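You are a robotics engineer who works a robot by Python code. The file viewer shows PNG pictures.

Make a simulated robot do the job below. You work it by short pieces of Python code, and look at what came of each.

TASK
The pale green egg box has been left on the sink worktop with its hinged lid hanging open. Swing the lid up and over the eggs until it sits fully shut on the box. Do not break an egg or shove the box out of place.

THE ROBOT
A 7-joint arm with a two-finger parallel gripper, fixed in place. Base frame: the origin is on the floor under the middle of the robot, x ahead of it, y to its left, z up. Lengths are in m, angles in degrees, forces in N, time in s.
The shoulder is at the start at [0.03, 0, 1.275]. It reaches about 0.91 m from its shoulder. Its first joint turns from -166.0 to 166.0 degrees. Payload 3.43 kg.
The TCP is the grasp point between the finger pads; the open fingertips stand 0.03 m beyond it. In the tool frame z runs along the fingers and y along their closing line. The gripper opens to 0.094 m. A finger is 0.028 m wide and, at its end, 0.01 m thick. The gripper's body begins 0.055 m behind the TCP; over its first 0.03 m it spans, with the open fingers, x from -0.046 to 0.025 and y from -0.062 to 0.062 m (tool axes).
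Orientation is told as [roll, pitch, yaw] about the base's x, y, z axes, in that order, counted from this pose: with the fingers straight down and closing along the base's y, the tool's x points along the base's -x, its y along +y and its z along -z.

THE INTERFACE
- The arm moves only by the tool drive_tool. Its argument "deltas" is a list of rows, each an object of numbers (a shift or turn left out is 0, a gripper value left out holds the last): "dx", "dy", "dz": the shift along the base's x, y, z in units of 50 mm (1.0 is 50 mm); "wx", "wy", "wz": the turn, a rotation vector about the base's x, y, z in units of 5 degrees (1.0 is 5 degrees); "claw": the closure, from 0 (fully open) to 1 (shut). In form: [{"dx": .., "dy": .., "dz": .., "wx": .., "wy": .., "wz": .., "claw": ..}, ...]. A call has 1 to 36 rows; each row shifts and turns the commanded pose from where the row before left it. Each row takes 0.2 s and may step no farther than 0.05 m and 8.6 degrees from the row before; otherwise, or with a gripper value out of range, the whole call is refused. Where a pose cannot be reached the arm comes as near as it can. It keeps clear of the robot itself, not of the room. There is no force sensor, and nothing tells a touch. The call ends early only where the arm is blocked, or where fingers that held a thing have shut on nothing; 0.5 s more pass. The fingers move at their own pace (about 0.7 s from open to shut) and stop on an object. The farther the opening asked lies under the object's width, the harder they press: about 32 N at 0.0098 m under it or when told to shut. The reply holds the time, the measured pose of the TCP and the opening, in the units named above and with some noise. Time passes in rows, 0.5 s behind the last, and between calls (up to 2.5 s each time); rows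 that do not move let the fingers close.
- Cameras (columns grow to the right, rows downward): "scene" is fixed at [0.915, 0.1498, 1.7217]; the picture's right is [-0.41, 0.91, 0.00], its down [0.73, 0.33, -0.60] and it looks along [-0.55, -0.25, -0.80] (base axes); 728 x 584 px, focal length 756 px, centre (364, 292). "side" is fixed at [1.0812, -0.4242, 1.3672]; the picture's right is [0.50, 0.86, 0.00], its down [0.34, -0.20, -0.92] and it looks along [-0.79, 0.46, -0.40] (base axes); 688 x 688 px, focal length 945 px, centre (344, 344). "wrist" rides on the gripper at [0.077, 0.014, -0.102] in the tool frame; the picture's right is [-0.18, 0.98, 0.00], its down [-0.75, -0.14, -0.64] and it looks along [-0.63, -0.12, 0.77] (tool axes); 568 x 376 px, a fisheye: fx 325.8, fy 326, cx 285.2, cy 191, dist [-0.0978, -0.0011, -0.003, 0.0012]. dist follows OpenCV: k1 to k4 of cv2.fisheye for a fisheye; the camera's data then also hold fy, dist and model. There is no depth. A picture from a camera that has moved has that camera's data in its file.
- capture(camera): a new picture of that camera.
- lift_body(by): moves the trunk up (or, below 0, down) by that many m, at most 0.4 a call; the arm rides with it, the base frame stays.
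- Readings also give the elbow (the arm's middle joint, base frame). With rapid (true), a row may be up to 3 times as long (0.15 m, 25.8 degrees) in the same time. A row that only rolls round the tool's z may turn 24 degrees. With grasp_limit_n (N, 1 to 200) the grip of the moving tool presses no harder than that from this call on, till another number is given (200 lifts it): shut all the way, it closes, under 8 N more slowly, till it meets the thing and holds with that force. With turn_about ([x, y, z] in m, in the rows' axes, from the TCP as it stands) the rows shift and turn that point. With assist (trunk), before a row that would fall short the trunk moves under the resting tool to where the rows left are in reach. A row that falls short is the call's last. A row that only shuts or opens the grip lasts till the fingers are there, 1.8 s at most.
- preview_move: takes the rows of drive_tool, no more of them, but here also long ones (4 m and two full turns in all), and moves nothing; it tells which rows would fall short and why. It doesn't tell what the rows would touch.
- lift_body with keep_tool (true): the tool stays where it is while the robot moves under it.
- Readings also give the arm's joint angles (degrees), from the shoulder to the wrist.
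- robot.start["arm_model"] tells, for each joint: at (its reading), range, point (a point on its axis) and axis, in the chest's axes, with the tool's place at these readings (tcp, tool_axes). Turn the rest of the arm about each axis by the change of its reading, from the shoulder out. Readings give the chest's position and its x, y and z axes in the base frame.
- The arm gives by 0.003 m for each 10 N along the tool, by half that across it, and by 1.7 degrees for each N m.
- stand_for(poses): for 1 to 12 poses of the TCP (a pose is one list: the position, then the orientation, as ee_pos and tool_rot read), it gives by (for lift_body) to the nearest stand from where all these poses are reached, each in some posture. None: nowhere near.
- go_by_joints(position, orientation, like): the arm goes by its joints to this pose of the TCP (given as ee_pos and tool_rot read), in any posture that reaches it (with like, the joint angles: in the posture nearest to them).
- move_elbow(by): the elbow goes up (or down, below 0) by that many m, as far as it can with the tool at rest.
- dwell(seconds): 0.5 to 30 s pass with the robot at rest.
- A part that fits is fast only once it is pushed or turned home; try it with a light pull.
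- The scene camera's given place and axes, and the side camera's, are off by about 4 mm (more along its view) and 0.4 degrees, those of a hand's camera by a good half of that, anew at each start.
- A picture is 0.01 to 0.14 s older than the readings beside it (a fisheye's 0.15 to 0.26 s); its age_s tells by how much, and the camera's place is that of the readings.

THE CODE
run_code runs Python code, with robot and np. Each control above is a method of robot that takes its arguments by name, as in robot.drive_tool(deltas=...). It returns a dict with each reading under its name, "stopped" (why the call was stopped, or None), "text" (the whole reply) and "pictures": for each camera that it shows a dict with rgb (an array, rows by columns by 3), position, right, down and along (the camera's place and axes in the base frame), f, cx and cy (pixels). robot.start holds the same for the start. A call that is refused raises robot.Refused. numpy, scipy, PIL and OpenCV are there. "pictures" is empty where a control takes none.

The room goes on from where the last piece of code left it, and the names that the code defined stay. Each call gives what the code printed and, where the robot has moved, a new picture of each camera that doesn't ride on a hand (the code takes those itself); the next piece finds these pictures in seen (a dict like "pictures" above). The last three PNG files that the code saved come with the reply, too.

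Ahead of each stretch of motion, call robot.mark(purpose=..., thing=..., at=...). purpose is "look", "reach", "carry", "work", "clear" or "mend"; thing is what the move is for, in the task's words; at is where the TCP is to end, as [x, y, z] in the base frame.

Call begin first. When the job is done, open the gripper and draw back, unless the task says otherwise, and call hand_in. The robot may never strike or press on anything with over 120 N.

Request:
begin()

```text
The code runs in /workdir/runs/start0.
t: 0.0
ee_pos: [0.3204, 0.1879, 1.2056]
tool_rot: [0.0, 0.0, 0.0]
opening: 0.094
joint angles: [-37.0, 8.1, -4.3, 128.7, 0.9, 43.2, 32.1]
elbow: [0.1018, 0.0523, 1.6287]
trunk travel left (down, up): [-0.284, 0.306]
chest position: [-0.0005, 0.0003, 1.2746]
chest axes: [[1.0, 0.0, -0.0001], [0.0, 1.0, -0.0001], [0.0001, 0.0001, 1.0]]
at 0 s; pictures: scene, side
```

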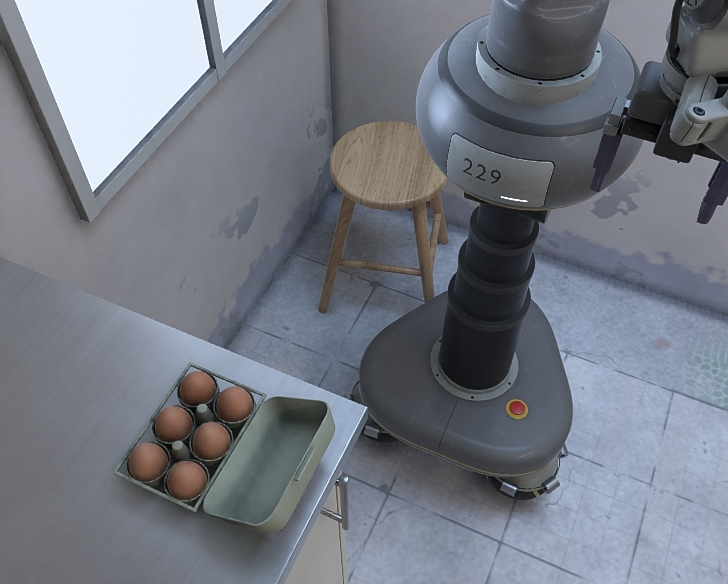

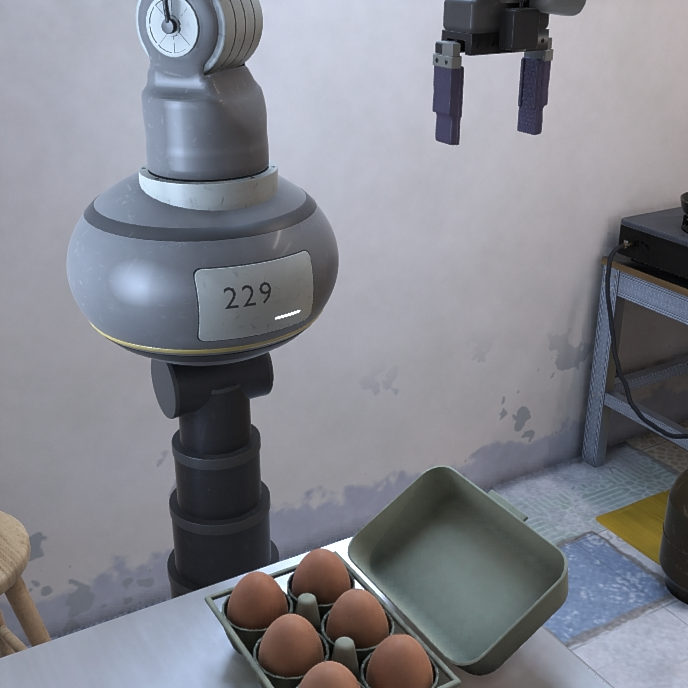

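```python
from PIL import Image
print(robot.start.keys())
print(robot.start['arm_model'])
P=robot.start['pictures']
for k,v in P.items():
    print(k,{a:b for a,b in v.items() if a!='rgb'})
def crop(p,box,s,name):
    im=Image.fromarray(np.asarray(p['rgb']).astype(np.uint8)).crop(box)
    im=im.resize((im.width*s,im.height*s),Image.BICUBIC); im.save(name)
crop(P['scene'],(100,340,380,560),4,'a.png')
crop(P['side'],(190,440,590,688),3,'b.png')
w=robot.capture(camera='wrist')
print(w['text'])
Image.fromarray(w['pictures']['wrist']['rgb']).save('w.png')
print({a:b for a,b in w['pictures']['wrist'].items() if a!='rgb'})
```

```text
dict_keys(['stopped', 'text', 't', 'ee_pos', 'tool_rot', 'opening', 'joint angles', 'elbow', 'trunk travel left (down, up)', 'chest position', 'chest axes', 'pictures', 'arm_model'])
{'at': [-37.0, 8.14, -4.34, 128.72, 0.86, 43.15, 32.08], 'range': [[-164.0, 164.0], [-84.0, 118.0], [-147.0, 147.0], [2.0, 147.0], [-164.0, 164.0], [-115.0, 115.0], [-172.0, 172.0]], 'point': [[0.0298, -0.0001, -0.1654], [0.0298, -0.0001, 0.0002], [0.0422, 0.0092, 0.1083], [0.1022, 0.0509, 0.3553], [0.1875, 0.105, 0.3025], [0.32, 0.188, 0.1359], [0.32, 0.188, 0.0659]], 'axis': [[0.0001, 0.0001, -1.0], [-0.6018, 0.7986, 0.0], [0.113, 0.0852, 0.9899], [-0.5403, 0.8414, -0.0107], [0.5799, 0.3631, -0.7293], [-0.5311, 0.8473, -0.0004], [0.0006, -0.0002, -1.0]], 'slides': [False, False, False, False, False, False, False], 'tcp': [0.3201, 0.1879, -0.0691], 'tool_axes': [[-1.0, 0.0, -0.0006], [0.0, 1.0, -0.0002], [0.0006, -0.0002, -1.0]]}
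scene {'position': array([0.915 , 0.1498, 1.7217]), 'right': array([-0.4144,  0.9101,  0.    ]), 'down': array([ 0.7252,  0.3302, -0.6041]), 'along': array([-0.5498, -0.2503, -0.7969]), 'f': 756.4, 'cx': 364.0, 'cy': 292.0, 'age_s': 0.087}
wrist {'position': array([0.243 , 0.2023, 1.3078]), 'right': array([0.1849, 0.9828, 0.0011]), 'down': array([ 0.7539, -0.1425,  0.6414]), 'along': array([ 0.6304, -0.1179, -0.7672]), 'f': 325.8, 'cx': 285.2, 'cy': 191.0, 'fy': 326.0, 'dist': array([-0.0978, -0.0011, -0.003 ,  0.0012]), 'model': 'fisheye', 'age_s': 0.224}
side {'position': array([ 1.0812, -0.4242,  1.3672]), 'right': array([0.5046, 0.8634, 0.    ]), 'down': array([ 0.3435, -0.2007, -0.9175]), 'along': array([-0.7921,  0.4629, -0.3978]), 'f': 945.1, 'cx': 344.0, 'cy': 344.0, 'age_s': 0.097}
taken
{'position': array([0.243 , 0.2023, 1.3078]), 'right': array([0.1849, 0.9828, 0.0011]), 'down': array([ 0.7539, -0.1425,  0.6414]), 'along': array([ 0.6304, -0.1179, -0.7672]), 'f': 325.8, 'cx': 285.2, 'cy': 191.0, 'fy': 326.0, 'dist': array([-0.0978, -0.0011, -0.003 ,  0.0012]), 'model': 'fisheye', 'age_s': 0.224}
at 0 s; pictures: a.png, b.png, w.png
```

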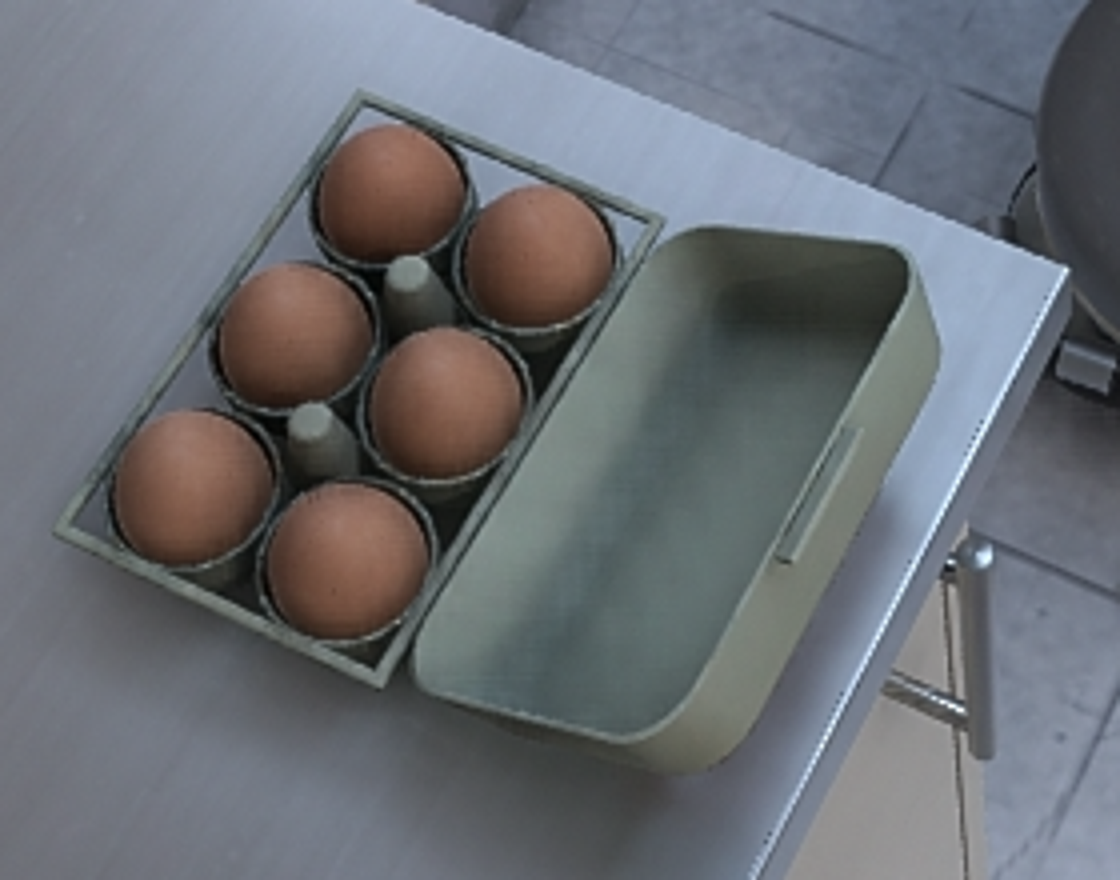

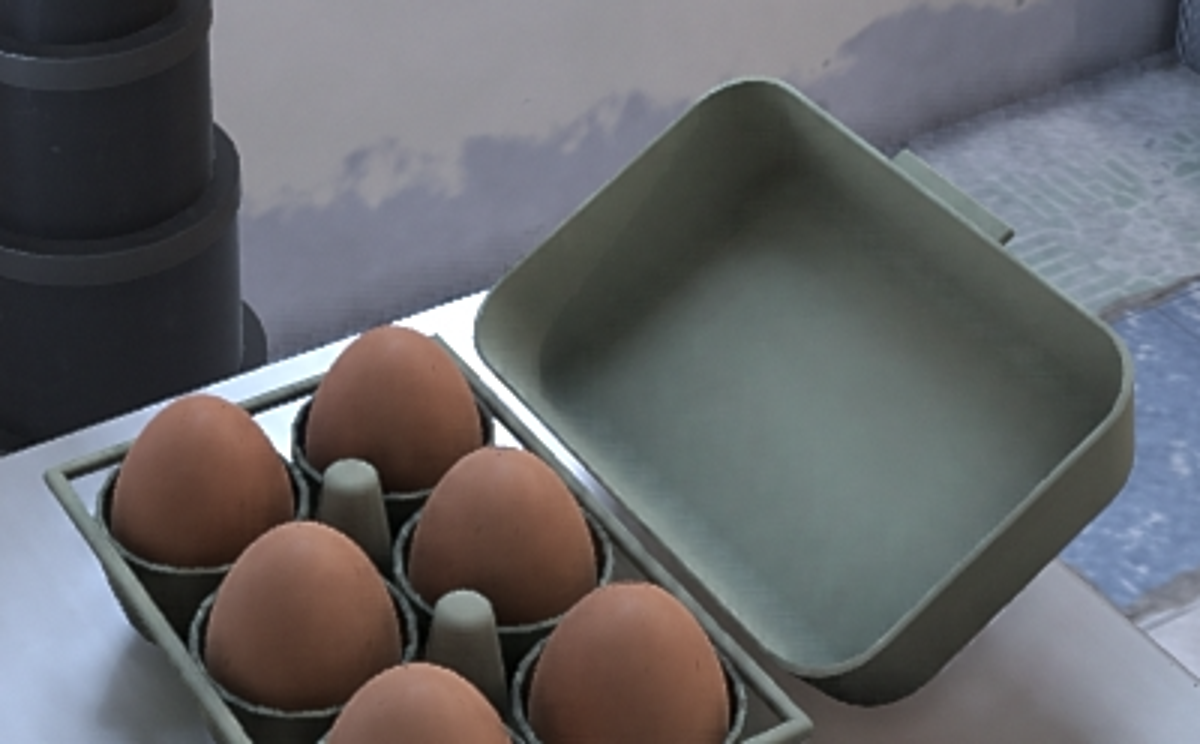

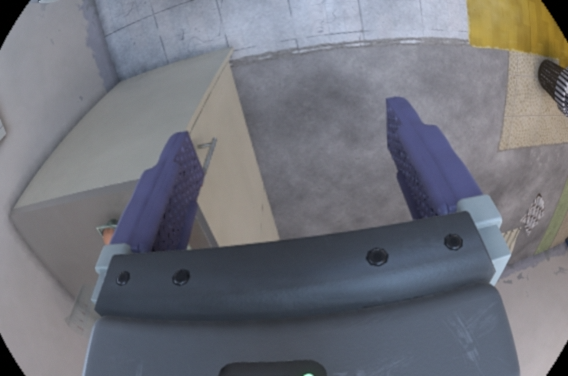

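```python
def ray(p,u,v):
    d=p['along']+p['right']*(u-p['cx'])/p['f']+p['down']*(v-p['cy'])/p['f']
    return p['position'],d/np.linalg.norm(d)
def proj(p,X):
    X=np.atleast_2d(X)-p['position']
    z=X@p['along']
    return np.stack([p['cx']+p['f']*(X@p['right'])/z,p['cy']+p['f']*(X@p['down'])/z],1)
def tri(rs):
    A=np.zeros((3,3));b=np.zeros(3)
    for o,d in rs:
        M=np.eye(3)-np.outer(d,d);A+=M;b+=M@o
    X=np.linalg.solve(A,b)
    return X,[np.linalg.norm(np.cross(X-o,d)) for o,d in rs]
sc=lambda u,v:(100+u/4,340+v/4)
sd=lambda u,v:(190+u/3,440+v/3)
pts={'A':((360,91),(47,472)),'B':((665,218),(437,336)),'C':((383,686),(811,722)),'t1':((850,428),(907,151)),'t2':((783,560),(1013,234)),
'post1':((408,272),(350,472)),'post2':((312,421),(464,603))}
X={}
for k,(a,b) in pts.items():
    X[k],e=tri([ray(P['scene'],*sc(*a)),ray(P['side'],*sd(*b))]);print(k,X[k].round(4),np.round(e,4))
def onz(p,u,v,z):
    o,d=ray(p,u,v);return o+d*(z-o[2])/d[2]
print('D',onz(P['scene'],*sc(53,530),X['A'][2]))
crop(P['scene'],(250,390,350,540),8,'a.png')
crop(P['side'],(420,450,590,620),6,'b.png')
```

```text
A [ 0.5654 -0.2387  0.9424] [0.0039 0.0039]
B [ 0.5659 -0.1339  0.9429] [0.0039 0.0039]
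C [ 0.7208 -0.1336  0.943 ] [0.0042 0.0042]
t1 [ 0.6272 -0.039   1.0006] [0.0046 0.0046]
t2 [ 0.6658 -0.0387  0.999 ] [0.0045 0.0045]
post1 [ 0.618  -0.1864  0.9575] [0.0039 0.0039]
post2 [ 0.6683 -0.186   0.9576] [0.0039 0.0039]
D [ 0.71676963 -0.24207858  0.94237866]
at 0 s; pictures: a.png, b.png
```

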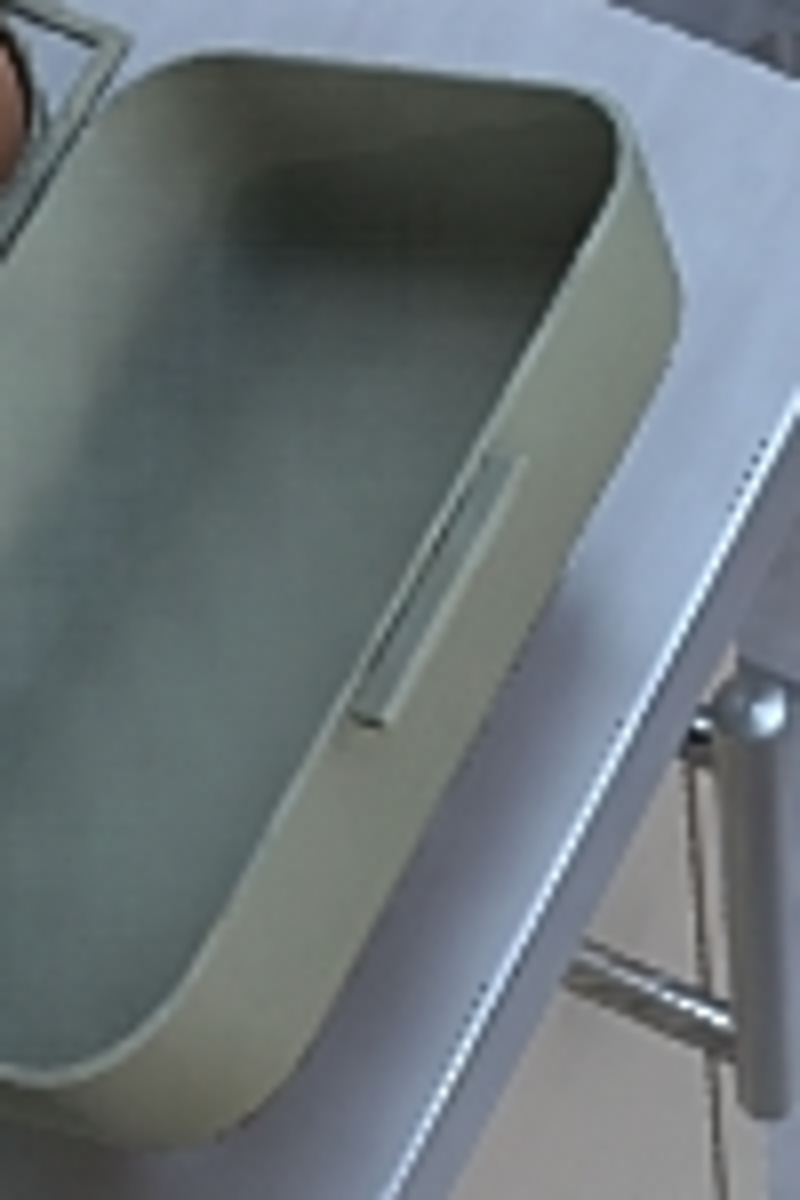

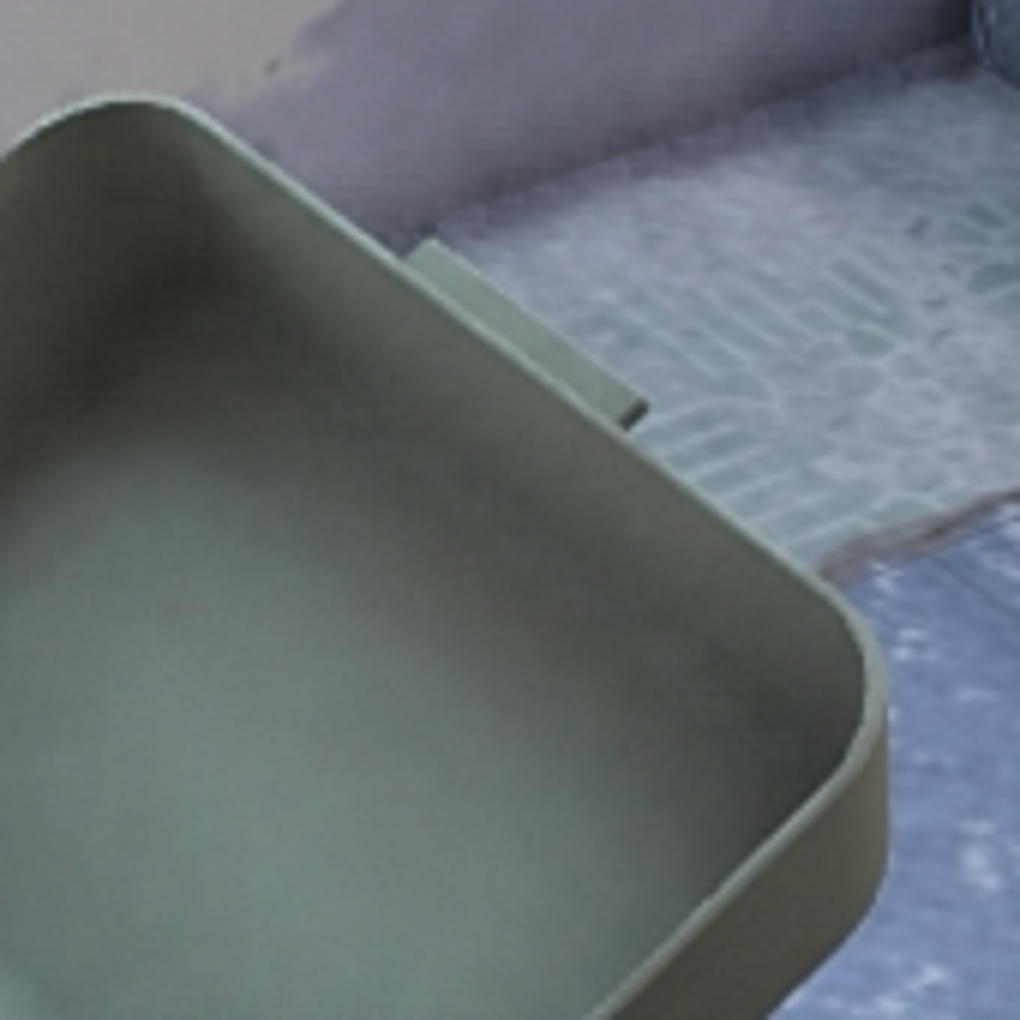

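```python
from PIL import ImageDraw
def avg(cam,n=6):
    ps=[robot.capture(camera=cam)['pictures'][cam] for _ in range(n)]
    p=dict(ps[0]);p['rgb']=np.mean([q['rgb'] for q in ps],0).round().astype(np.uint8);return p
S0=avg('scene');D0=avg('side')
def over(p,box,s,name,lines=(),points=()):
    im=Image.fromarray(np.asarray(p['rgb']).astype(np.uint8)).crop(box)
    im=im.resize((im.width*s,im.height*s),Image.BICUBIC);d=ImageDraw.Draw(im)
    for L in lines:
        q=(proj(p,np.array(L))-box[:2])*s
        d.line([tuple(a) for a in q],fill=(255,0,0),width=1)
    for Xp in points:
        q=((proj(p,np.array(Xp))-box[:2])*s)[0]
        d.ellipse([q[0]-2,q[1]-2,q[0]+2,q[1]+2],fill=(255,255,0))
    im.save(name)
e=np.array(robot.start['ee_pos'])
tips=[[e+[a,s*b,-0.03] for a,b in [(-.014,.047),(.014,.047),(.014,.057),(-.014,.057),(-.014,.047)]] for s in (-1,1)]
over(S0,(570,0,728,240),5,'a.png',tips,[e])
over(D0,(410,0,600,170),6,'b.png',tips,[e])
```

```text
at 0 s; pictures: a.png, b.png
```

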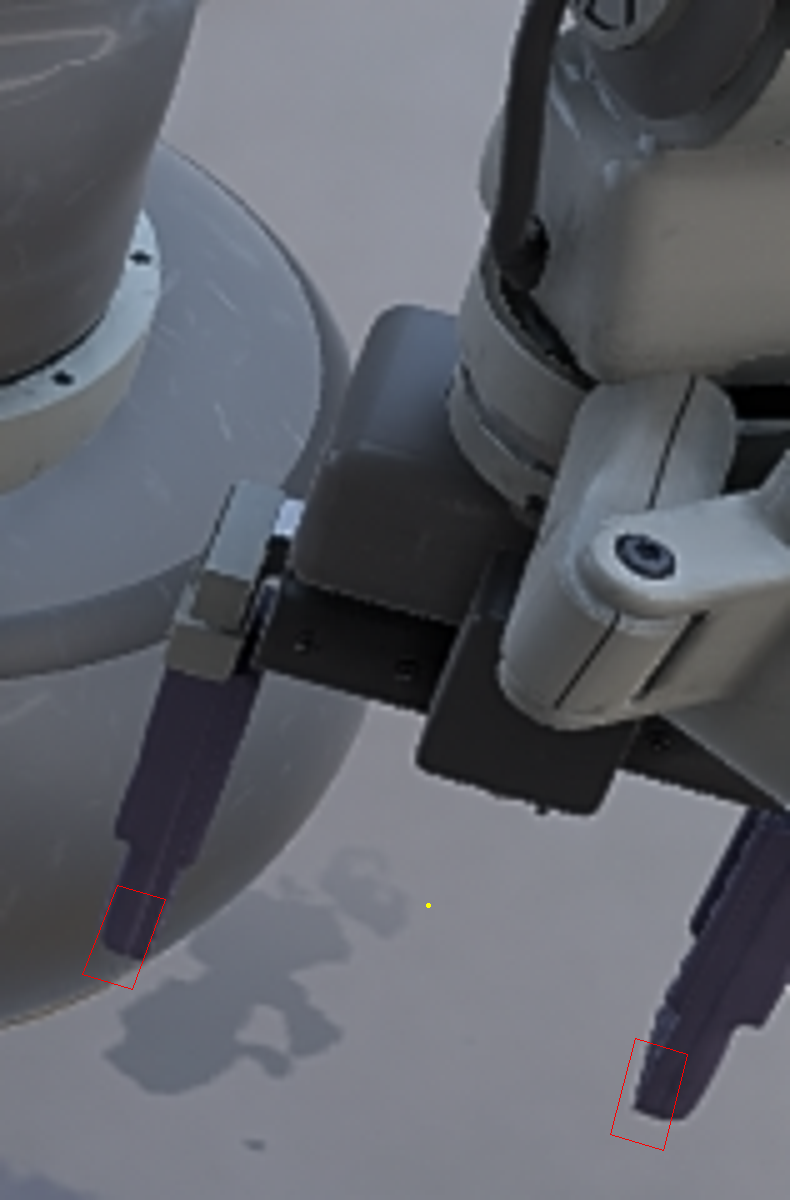

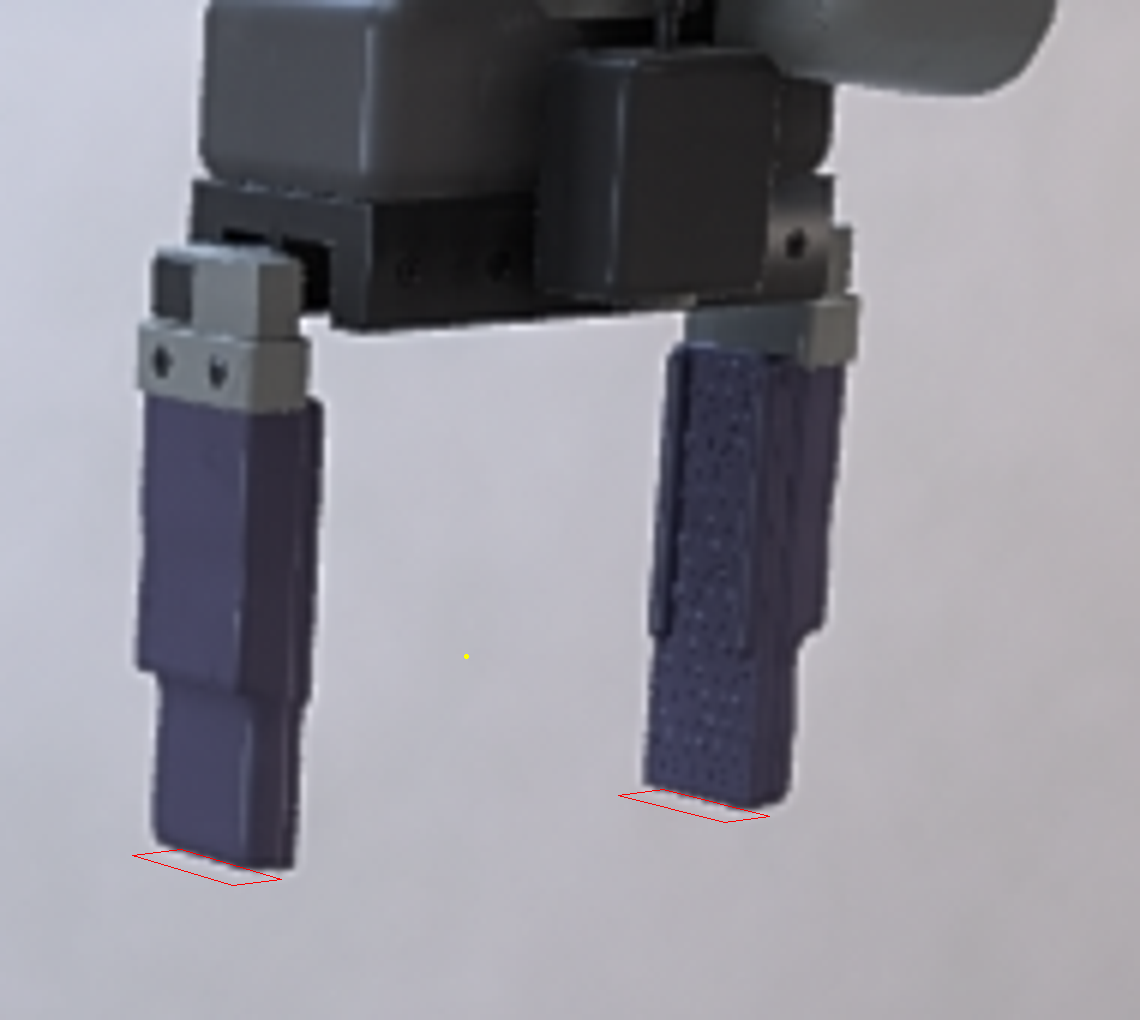

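```python
# shift each camera so that both agree on the box
def shifted(p,conv,i):
    off=[]
    for k,ab in pts.items():
        o,d=ray(p,*conv(*ab[i]));v=X[k]-o;off.append(v-d*(v@d))
    q=dict(p);q['position']=p['position']+np.mean(off,0);return q,np.mean(off,0)
S1,offS=shifted(S0,sc,0);D1,offD=shifted(D0,sd,1);print(offS,offD)
HY,HZ,XC=-0.1325,0.943,0.6433
def lidpt(x,u,h,th):
    # u from hinge toward free edge, h toward lid top; th opening angle (0 shut)
    t=np.radians(th)
    return np.array([x,HY-u*np.cos(t)+h*np.sin(t),HZ+u*np.sin(t)+h*np.cos(t)])
def rr(L,u0,u1,r,h,th):
    out=[]
    for cx,cu,a0 in [(L/2-r,u1-r,0),(-L/2+r,u1-r,90),(-L/2+r,u0+r,180),(L/2-r,u0+r,270)]:
        for a in np.radians(np.linspace(a0,a0+90,7)):
            out.append(lidpt(XC+cx+r*np.cos(a),cu+r*np.sin(a),h,th))
    return out+[out[0]]
th=149
frame=[[.5656,-.2387,.943],[.5656,-.1338,.943],[.7208,-.1338,.943],[.7208,-.2387,.943],[.5656,-.2387,.943]]
L=[frame,rr(.155,.002,.106,.02,0,th),rr(.151,.004,.104,.02,0.035,th)]
over(S1,(100,340,380,560),4,'a.png',L)
over(D1,(190,440,590,688),3,'b.png',L)
# worktop edge x-min : scene pts, side pts
for z in (0.89,0.9,0.905,0.91,0.92):
    print(z,[onz(S1,*sc(*a),z).round(4)[:2] for a in [(420,2),(1068,268),(752,878)]],[onz(D1,*sd(*a),z).round(4)[:2] for a in [(2,458),(480,293),(1062,562),(1198,680)]])
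```

```text
[ 0.0030668   0.00199657 -0.0018919 ] [-0.0030668  -0.00199657  0.0018919 ]
0.89 [array([ 0.5048, -0.2657]), array([ 0.5061, -0.0317]), array([ 0.7114, -0.0329])] [array([ 0.4908, -0.2238]), array([ 0.4905, -0.0768]), array([ 0.6635, -0.0093]), array([ 0.7117, -0.0095])]
0.9 [array([ 0.5098, -0.2607]), array([ 0.5111, -0.0295]), array([ 0.7139, -0.0307])] [array([ 0.5031, -0.228 ]), array([ 0.5028, -0.0841]), array([ 0.6721, -0.018 ]), array([ 0.7193, -0.0182])]
0.905 [array([ 0.5122, -0.2582]), array([ 0.5136, -0.0283]), array([ 0.7151, -0.0296])] [array([ 0.5092, -0.2302]), array([ 0.5089, -0.0877]), array([ 0.6765, -0.0224]), array([ 0.7232, -0.0225])]
0.91 [array([ 0.5147, -0.2556]), array([ 0.5161, -0.0272]), array([ 0.7164, -0.0285])] [array([ 0.5153, -0.2323]), array([ 0.515 , -0.0914]), array([ 0.6808, -0.0267]), array([ 0.727 , -0.0269])]
0.92 [array([ 0.5197, -0.2506]), array([ 0.521, -0.025]), array([ 0.7189, -0.0263])] [array([ 0.5276, -0.2365]), array([ 0.5273, -0.0987]), array([ 0.6895, -0.0354]), array([ 0.7346, -0.0356])]
at 0 s; pictures: a.png, b.png
```

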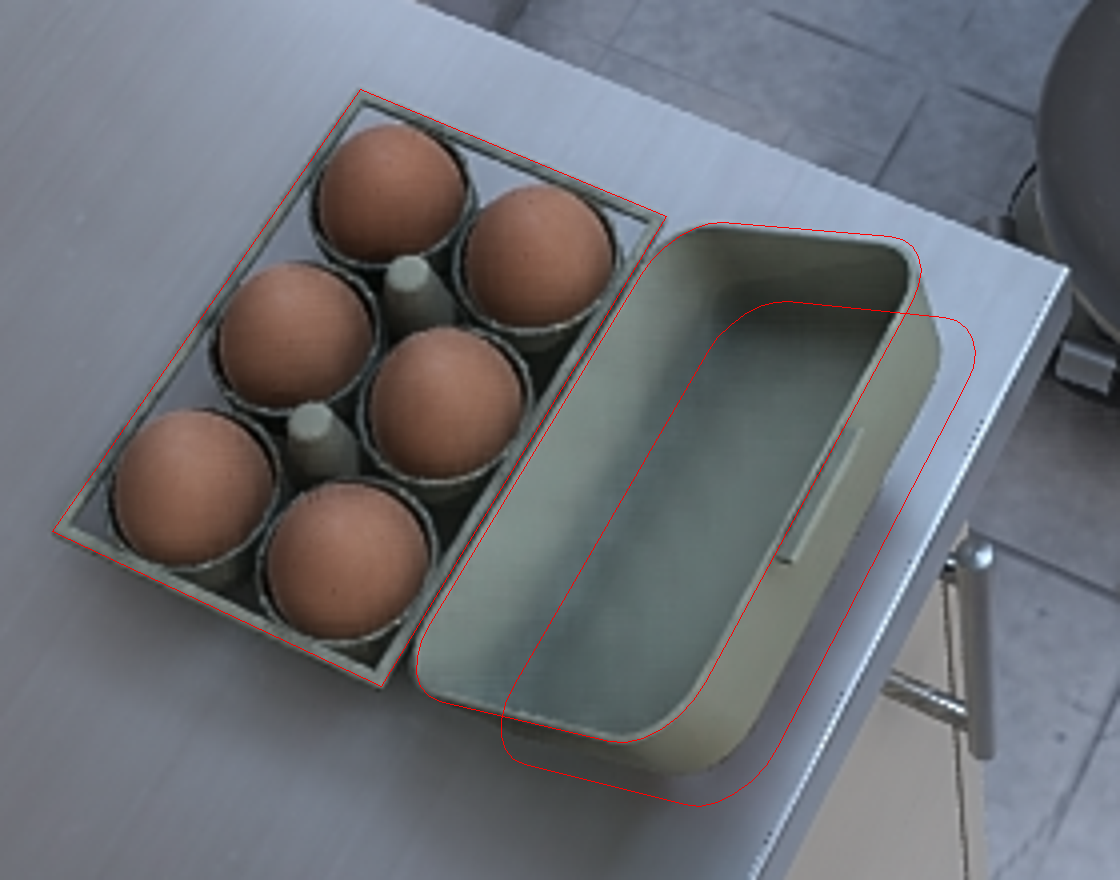

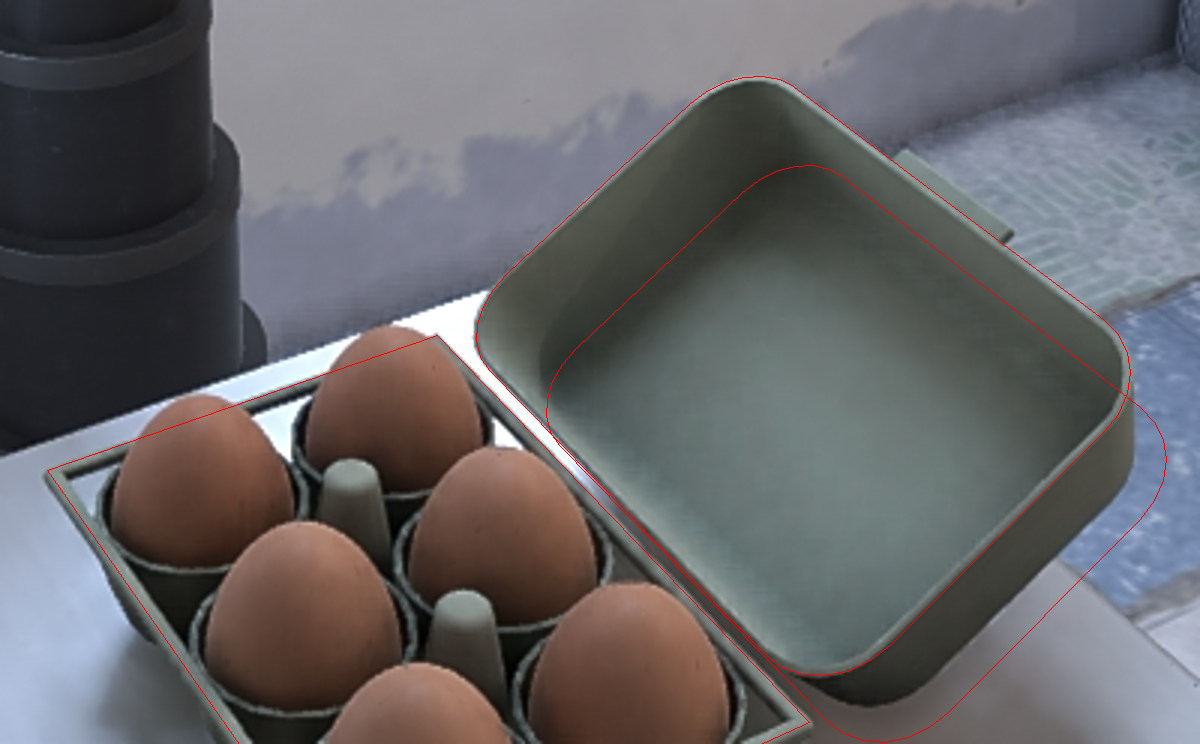

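```python
from scipy.optimize import least_squares
from scipy.spatial import ConvexHull
def dpoly(q,poly):
    a=poly[:-1];b=poly[1:];ab=b-a
    t=np.clip(((q-a)*ab).sum(1)/((ab*ab).sum(1)+1e-12),0,1)
    return np.min(np.linalg.norm(a+ab*t[:,None]-q,axis=1))
rimS=[(720,224),(800,232),(880,240),(912,275),(880,355),(850,412),(750,605),(700,700),(630,745),(540,727),(450,703),(412,665),(480,535),(600,335),(660,245)]
rimD=[(760,76),(700,100),(600,190),(500,283),(474,330),(500,380),(600,487),(700,595),(815,679),(880,650),(1000,530),(1100,430),(1133,370),(1100,315),(850,128)]
topS=[(941,350),(930,393),(880,490),(820,600),(760,715),(720,762),(670,773),(600,758)]
topD=[(1133,460),(1115,498),(1050,565),(980,632),(920,690),(870,706),(541,370),(560,318),(680,210)]
def res(v):
    th,Lr,u0,u1,r,h,ins,r2=v
    R=np.array(rr(Lr,u0,u1,r,0,th));T=np.array(rr(Lr-2*ins,u0+ins,u1-ins,r2,h,th))
    o=[dpoly(np.array(sc(*a)),proj(S1,R)) for a in rimS]+[dpoly(np.array(sd(*a)),proj(D1,R)) for a in rimD]
    o+=[dpoly(np.array(sc(*a)),proj(S1,T)) for a in topS]+[dpoly(np.array(sd(*a)),proj(D1,T)) for a in topD[:6]]
    return o
r=least_squares(res,[149,.155,.002,.105,.02,.03,.006,.018],x_scale=[1,.002,.002,.002,.002,.002,.002,.002])
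print(r.x.round(4),np.round(r.fun,1))
th,Lr,u0,u1,rad,h,ins,r2=r.x
L=[frame,rr(Lr,u0,u1,rad,0,th),rr(Lr-2*ins,u0+ins,u1-ins,r2,h,th)]
over(S1,(100,340,380,560),4,'a.png',L)
over(D1,(190,440,590,688),3,'b.png',L)
# egg tops
for a,b in [((392,178),(198,400)),((540,238),(392,330))]:
    print(tri([ray(S1,*sc(*a)),ray(D1,*sd(*b))]))
```

```text
[1.489669e+02 1.537000e-01 1.400000e-03 1.059000e-01 1.810000e-02
 2.710000e-02 4.500000e-03 2.160000e-02] [0.1 0.3 0.7 2.2 0.5 0.4 0.6 1.2 0.9 1.1 0.4 0.5 0.4 0.7 0.7 0.3 0.6 0.
 0.  0.  1.2 0.4 0.8 0.1 0.4 0.5 0.6 0.4 0.6 0.4 1.3 0.2 0.  0.4 0.3 0.5
 0.6 0.4 0.3 0.7 0.6 0.1 0.3 0.1]
(array([ 0.59246379, -0.20742366,  0.96477337]), [np.float64(0.005195508191883234), np.float64(0.005195508191883301)])
(array([ 0.59296523, -0.15751094,  0.96662164]), [np.float64(0.004665265325087578), np.float64(0.004665265325087554)])
at 0 s; pictures: a.png, b.png
```

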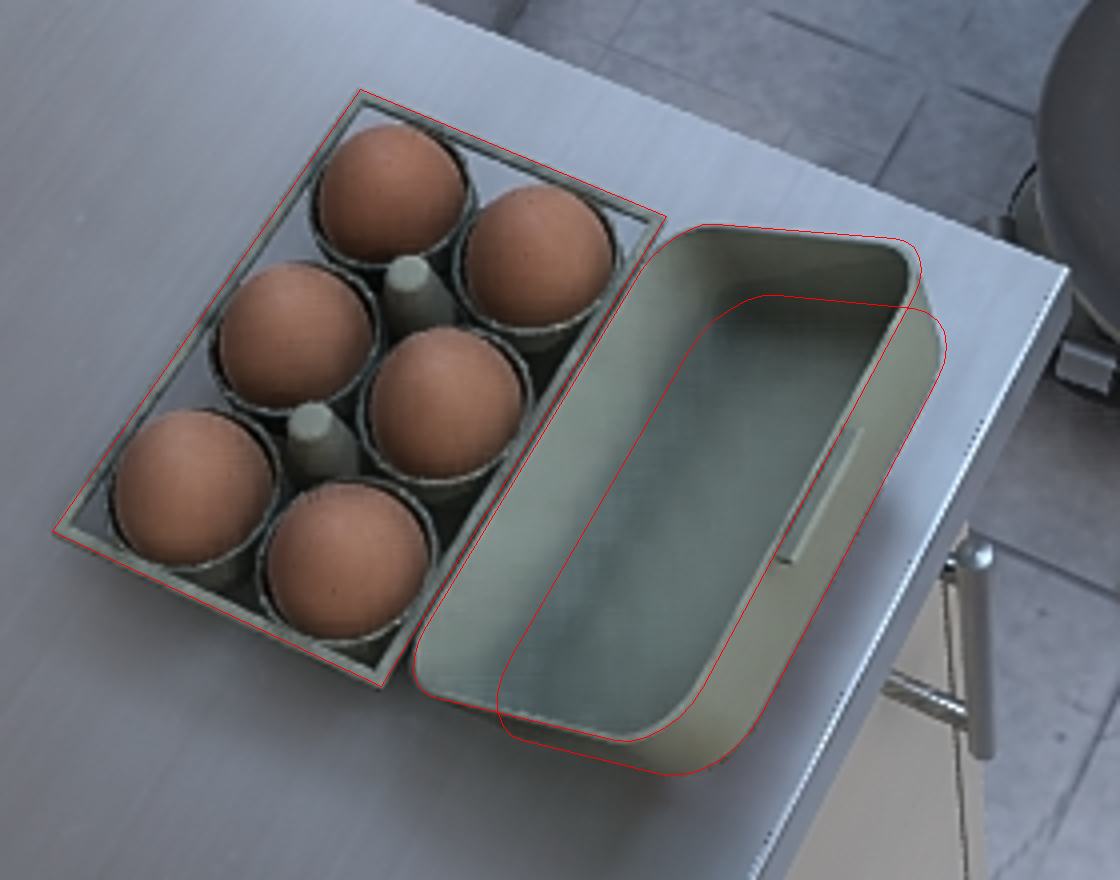

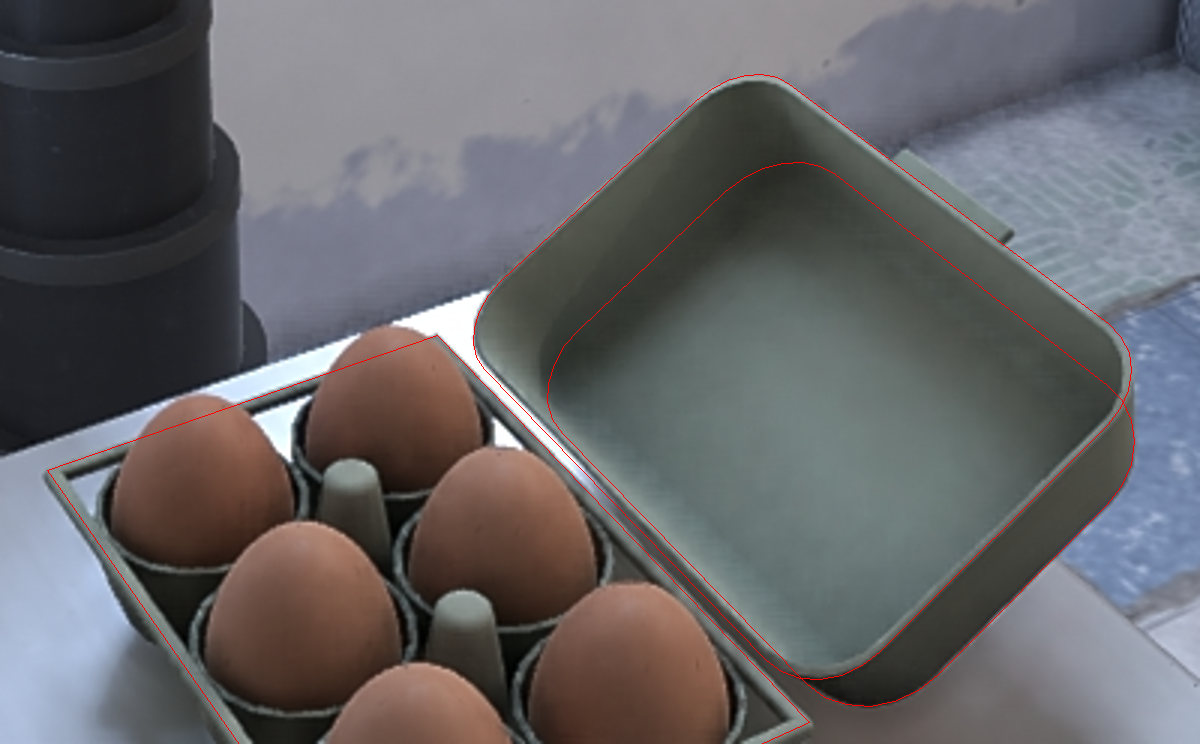

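```python
from scipy.spatial.transform import Rotation as Rot
def tcp_for(th,phi,u=0.08,h=0.031):
    f=np.radians(phi);ty=np.array([0,np.cos(f),np.sin(f)]);tz=np.array([0,np.sin(f),-np.cos(f)])
    return lidpt(XC,u,h,th)+0.010*ty-0.030*tz
def rows_from(p0,phi0,path,claw=None):
    rows=[]
    for i,(p,phi) in enumerate(path):
        d=(p-p0)/0.05
        r_={'dx':float(d[0]),'dy':float(d[1]),'dz':float(d[2]),'wx':float((phi-phi0)/5)}
        if claw is not None:r_['claw']=float(claw[i])
        rows.append(r_);p0,phi0=p,phi
    return rows
PHI0=-62
p0=np.array(robot.start['ee_pos']);pre=tcp_for(149,PHI0,0.08,0.046)
c2=pre+np.array([0,0.085,0.045]);c1=p0+(c2-p0)*0.5+np.array([0.02,0.02,0.02])
N=16;path=[]
for i in range(1,N+1):
    t=i/N;s=t*t*(3-2*t)
    p=(1-s)**3*p0+3*(1-s)**2*s*c1+3*(1-s)*s*s*c2+s**3*pre
    t2=min(1,t/0.85);path.append((p,PHI0*t2*t2*(3-2*t2)))
reach=rows_from(p0,0,path,claw=[min(1,(i+1)/8) for i in range(N)])
print(pre)
for (p,f),r_ in zip(path,reach):print(p.round(3),round(f,1),round(np.linalg.norm([r_['dx'],r_['dy'],r_['dz']]),2),round(r_['wx']*5,1))
phi_of=lambda th:-5+(PHI0+5)*th/149
arc=[(tcp_for(t,phi_of(t)),phi_of(t)) for t in np.linspace(149,0,16)]
print(robot.preview_move(deltas=reach+rows_from(pre,PHI0,arc))['text'])
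print(robot.stand_for(poses=[list(map(float,p))+[float(f),0,0] for p,f in [(pre,PHI0)]+arc[::3]])['text'])
```

```text
[ 0.6433     -0.00905172  0.95002802]
[0.326 0.187 1.203] -1.0 0.14 -1.0
[0.344 0.183 1.194] -3.6 0.39 -2.7
[0.37  0.177 1.181] -7.7 0.6 -4.1
[0.402 0.168 1.163] -12.9 0.76 -5.2
[0.439 0.157 1.141] -19.0 0.89 -6.0
[0.477 0.143 1.116] -25.6 0.96 -6.6
[0.515 0.126 1.09 ] -32.4 0.98 -6.8
[0.55  0.108 1.063] -39.1 0.96 -6.8
[0.58  0.088 1.037] -45.5 0.89 -6.4
[0.604 0.068 1.013] -51.3 0.79 -5.7
[0.622 0.048 0.993] -56.1 0.67 -4.8
[0.633 0.03  0.977] -59.6 0.54 -3.6
[0.64  0.014 0.964] -61.6 0.42 -2.0
[0.643 0.002 0.956] -62 0.3 -0.4
[ 0.643 -0.006  0.952] -62 0.19 0.0
[ 0.643 -0.009  0.95 ] -62 0.07 0.0
every row is in reach
by: -0.1
at 0 s; pictures: scene, side
```

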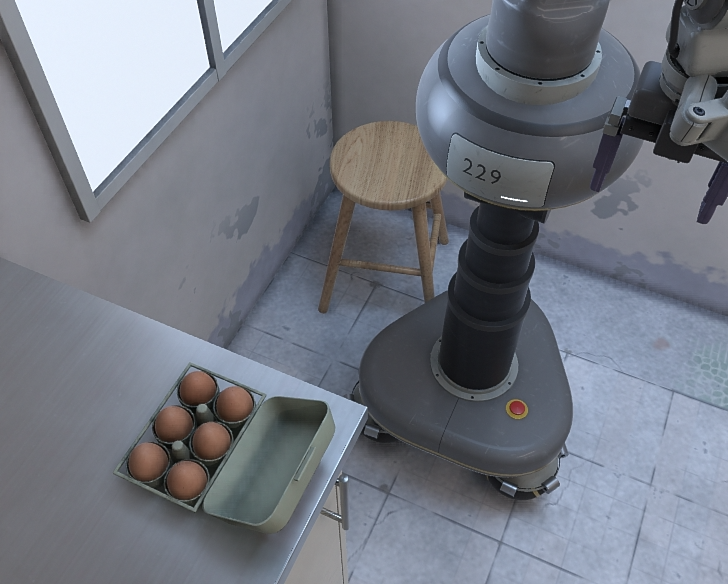

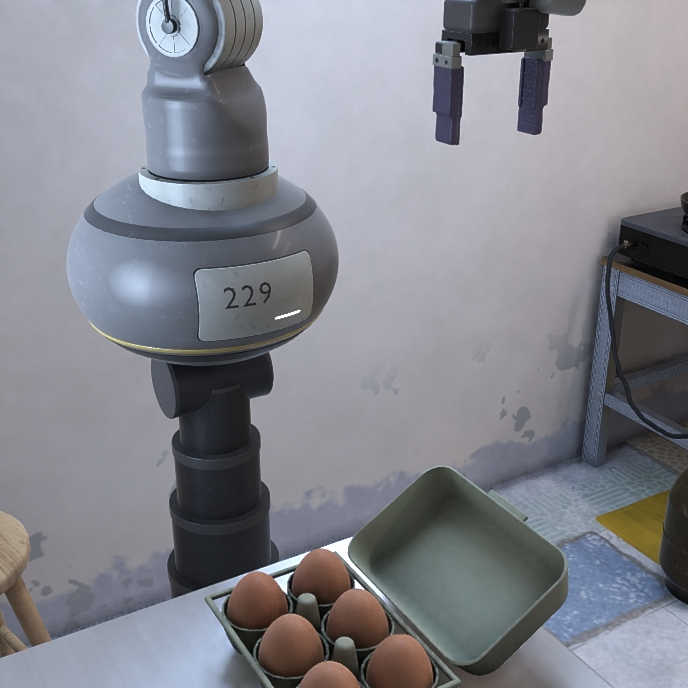

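```python
robot.mark(purpose='reach',thing='hinged lid of the egg box',at=[float(a) for a in pre])
r=robot.drive_tool(deltas=reach);print(r['text'])
cur,curphi=pre.copy(),PHI0
w=robot.capture(camera='wrist')['pictures']['wrist'];W1=w
crop(w,(0,0,568,376),2,'w.png')
def tipbox(r):
    Rm=Rot.from_euler('xyz',r['tool_rot'],degrees=True).as_matrix()@np.diag([-1,1,-1])
    e=np.array(r['ee_pos'])
    return [[e+Rm@np.array([a,b,z]) for a,b in [(-.014,-.01),(.014,-.01),(.014,.01),(-.014,.01),(-.014,-.01)]] for z in (0.03,0.005)]
def sh(p,off):
    q=dict(p);q['position']=p['position']+off;return q
S=sh(avg('scene'),offS);D=sh(avg('side'),offD)
over(S,(100,340,440,584),3,'a.png',L+tipbox(r))
over(D,(190,400,688,688),2,'b.png',L+tipbox(r))
```

```text
t: 3.6
ee_pos: [0.6435, -0.0077, 0.9481]
tool_rot: [-61.9, 0.1, 0.1]
opening: 0.0001
joint angles: [-25.7, 90.9, -26.8, 44.3, -31.0, 73.8, 36.3]
elbow: [0.3651, 0.1435, 1.2348]
joints allow a turn about the tool's z of: [150.0, -210.0]
trunk travel left (down, up): [-0.284, 0.306]
chest position: [-0.0003, 0.0003, 1.2746]
chest axes: [[1.0, 0.0, -0.0004], [0.0, 1.0, 0.0], [0.0004, 0.0, 1.0]]
at 4 s; pictures: scene, side, w.png, a.png, b.png
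```

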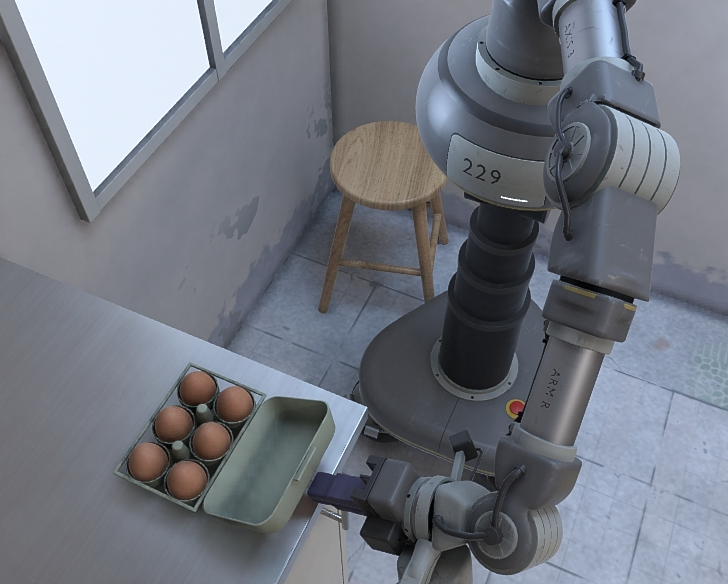

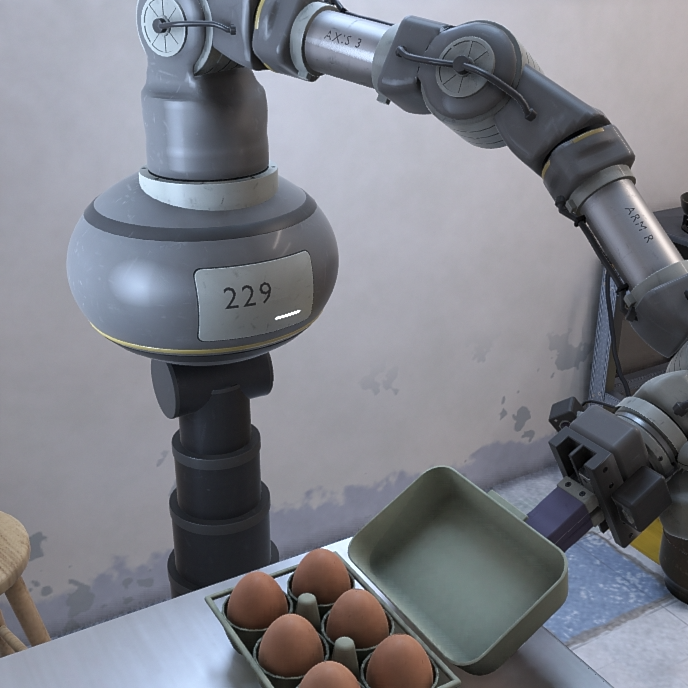

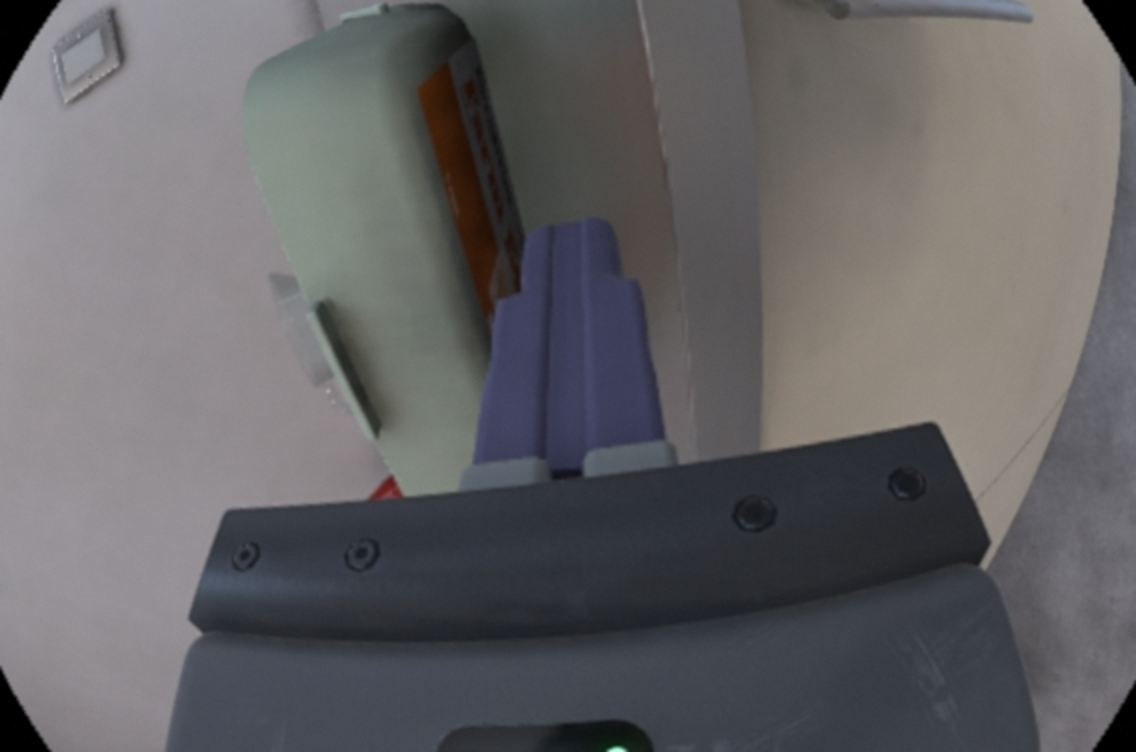

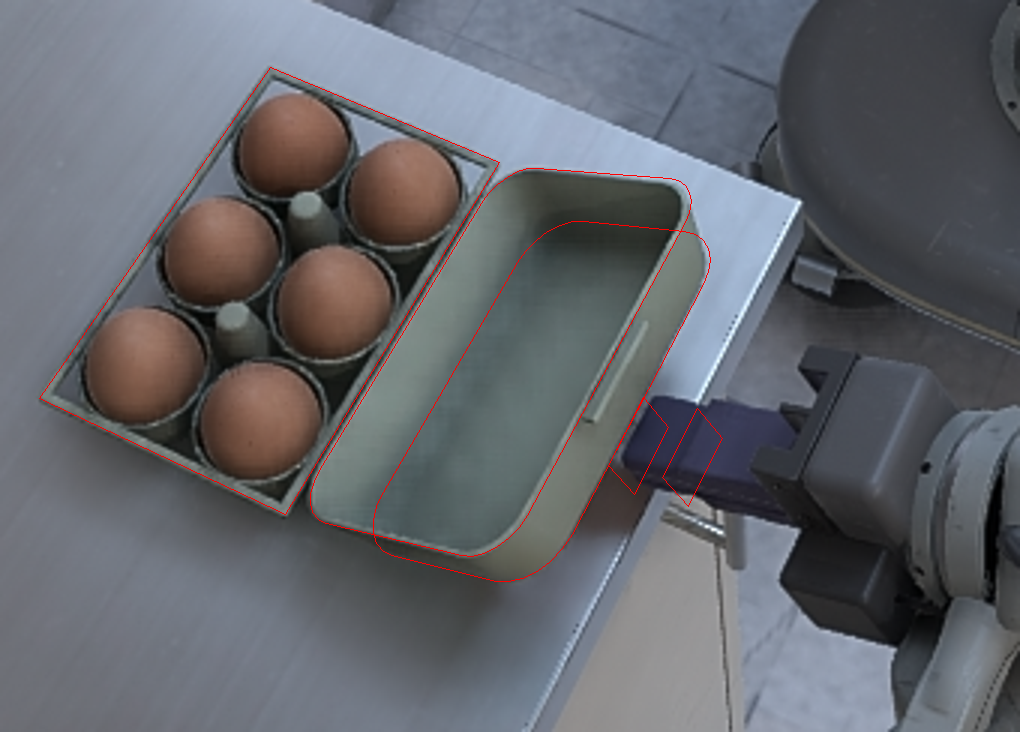

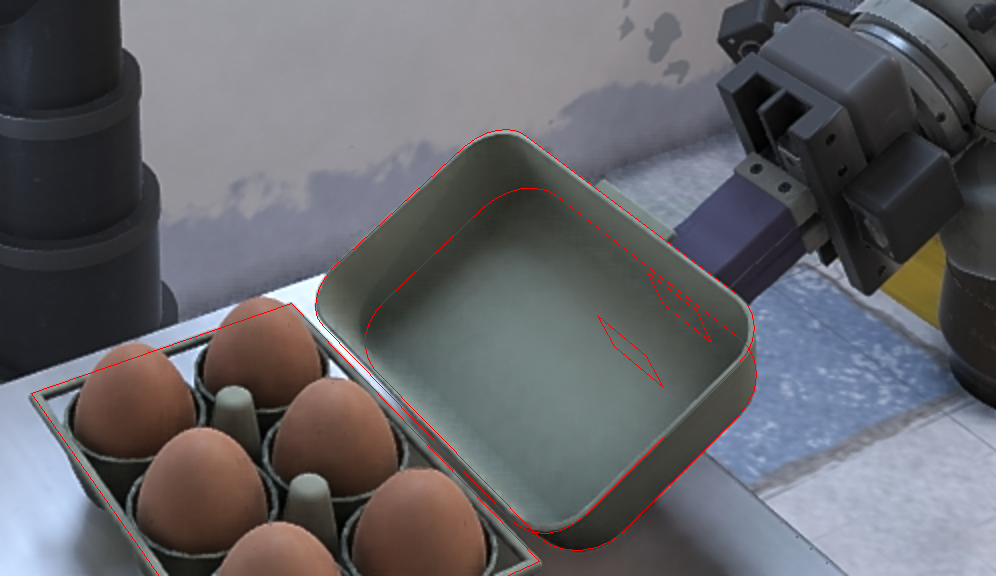

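```python
def projf(p,Xs):
    Xs=np.atleast_2d(Xs)-p['position']
    x,y,z=Xs@p['right'],Xs@p['down'],Xs@p['along']
    rho=np.hypot(x,y);t=np.arctan2(rho,z);k=p['dist']
    td=t*(1+k[0]*t**2+k[1]*t**4+k[2]*t**6+k[3]*t**8)
    return np.stack([p['cx']+p['f']*td*x/rho,p['cy']+p['fy']*td*y/rho],1)
def overf(p,box,s,name,lines,gain=1.4):
    im=Image.fromarray(np.clip(np.asarray(p['rgb'])*gain,0,255).astype(np.uint8)).crop(box)
    im=im.resize((im.width*s,im.height*s),Image.BICUBIC);d=ImageDraw.Draw(im)
    for Ln in lines:
        Ln=np.array(Ln);Ln=np.concatenate([np.linspace(a,b,12) for a,b in zip(Ln[:-1],Ln[1:])])
        q=(projf(p,Ln)-box[:2])*s
        d.line([tuple(a) for a in q],fill=(255,0,0),width=1)
    im.save(name)
def lidlines(t):
    return [rr(Lr,u0,u1,rad,0,t),rr(Lr-.024,u0+.012,u1-.012,.012,.033,t),[lidpt(XC+a,u,0.002,t) for a,u in [(-.02,.105),(-.02,.111),(.02,.111),(.02,.105)]]]
W1=avg('wrist')
overf(W1,(80,0,420,270),4,'w.png',lidlines(149)+tipbox(r)+[[[.52,-.028,.909],[.9,-.028,.909]]])
```

```text
at 4 s; pictures: w.png
```

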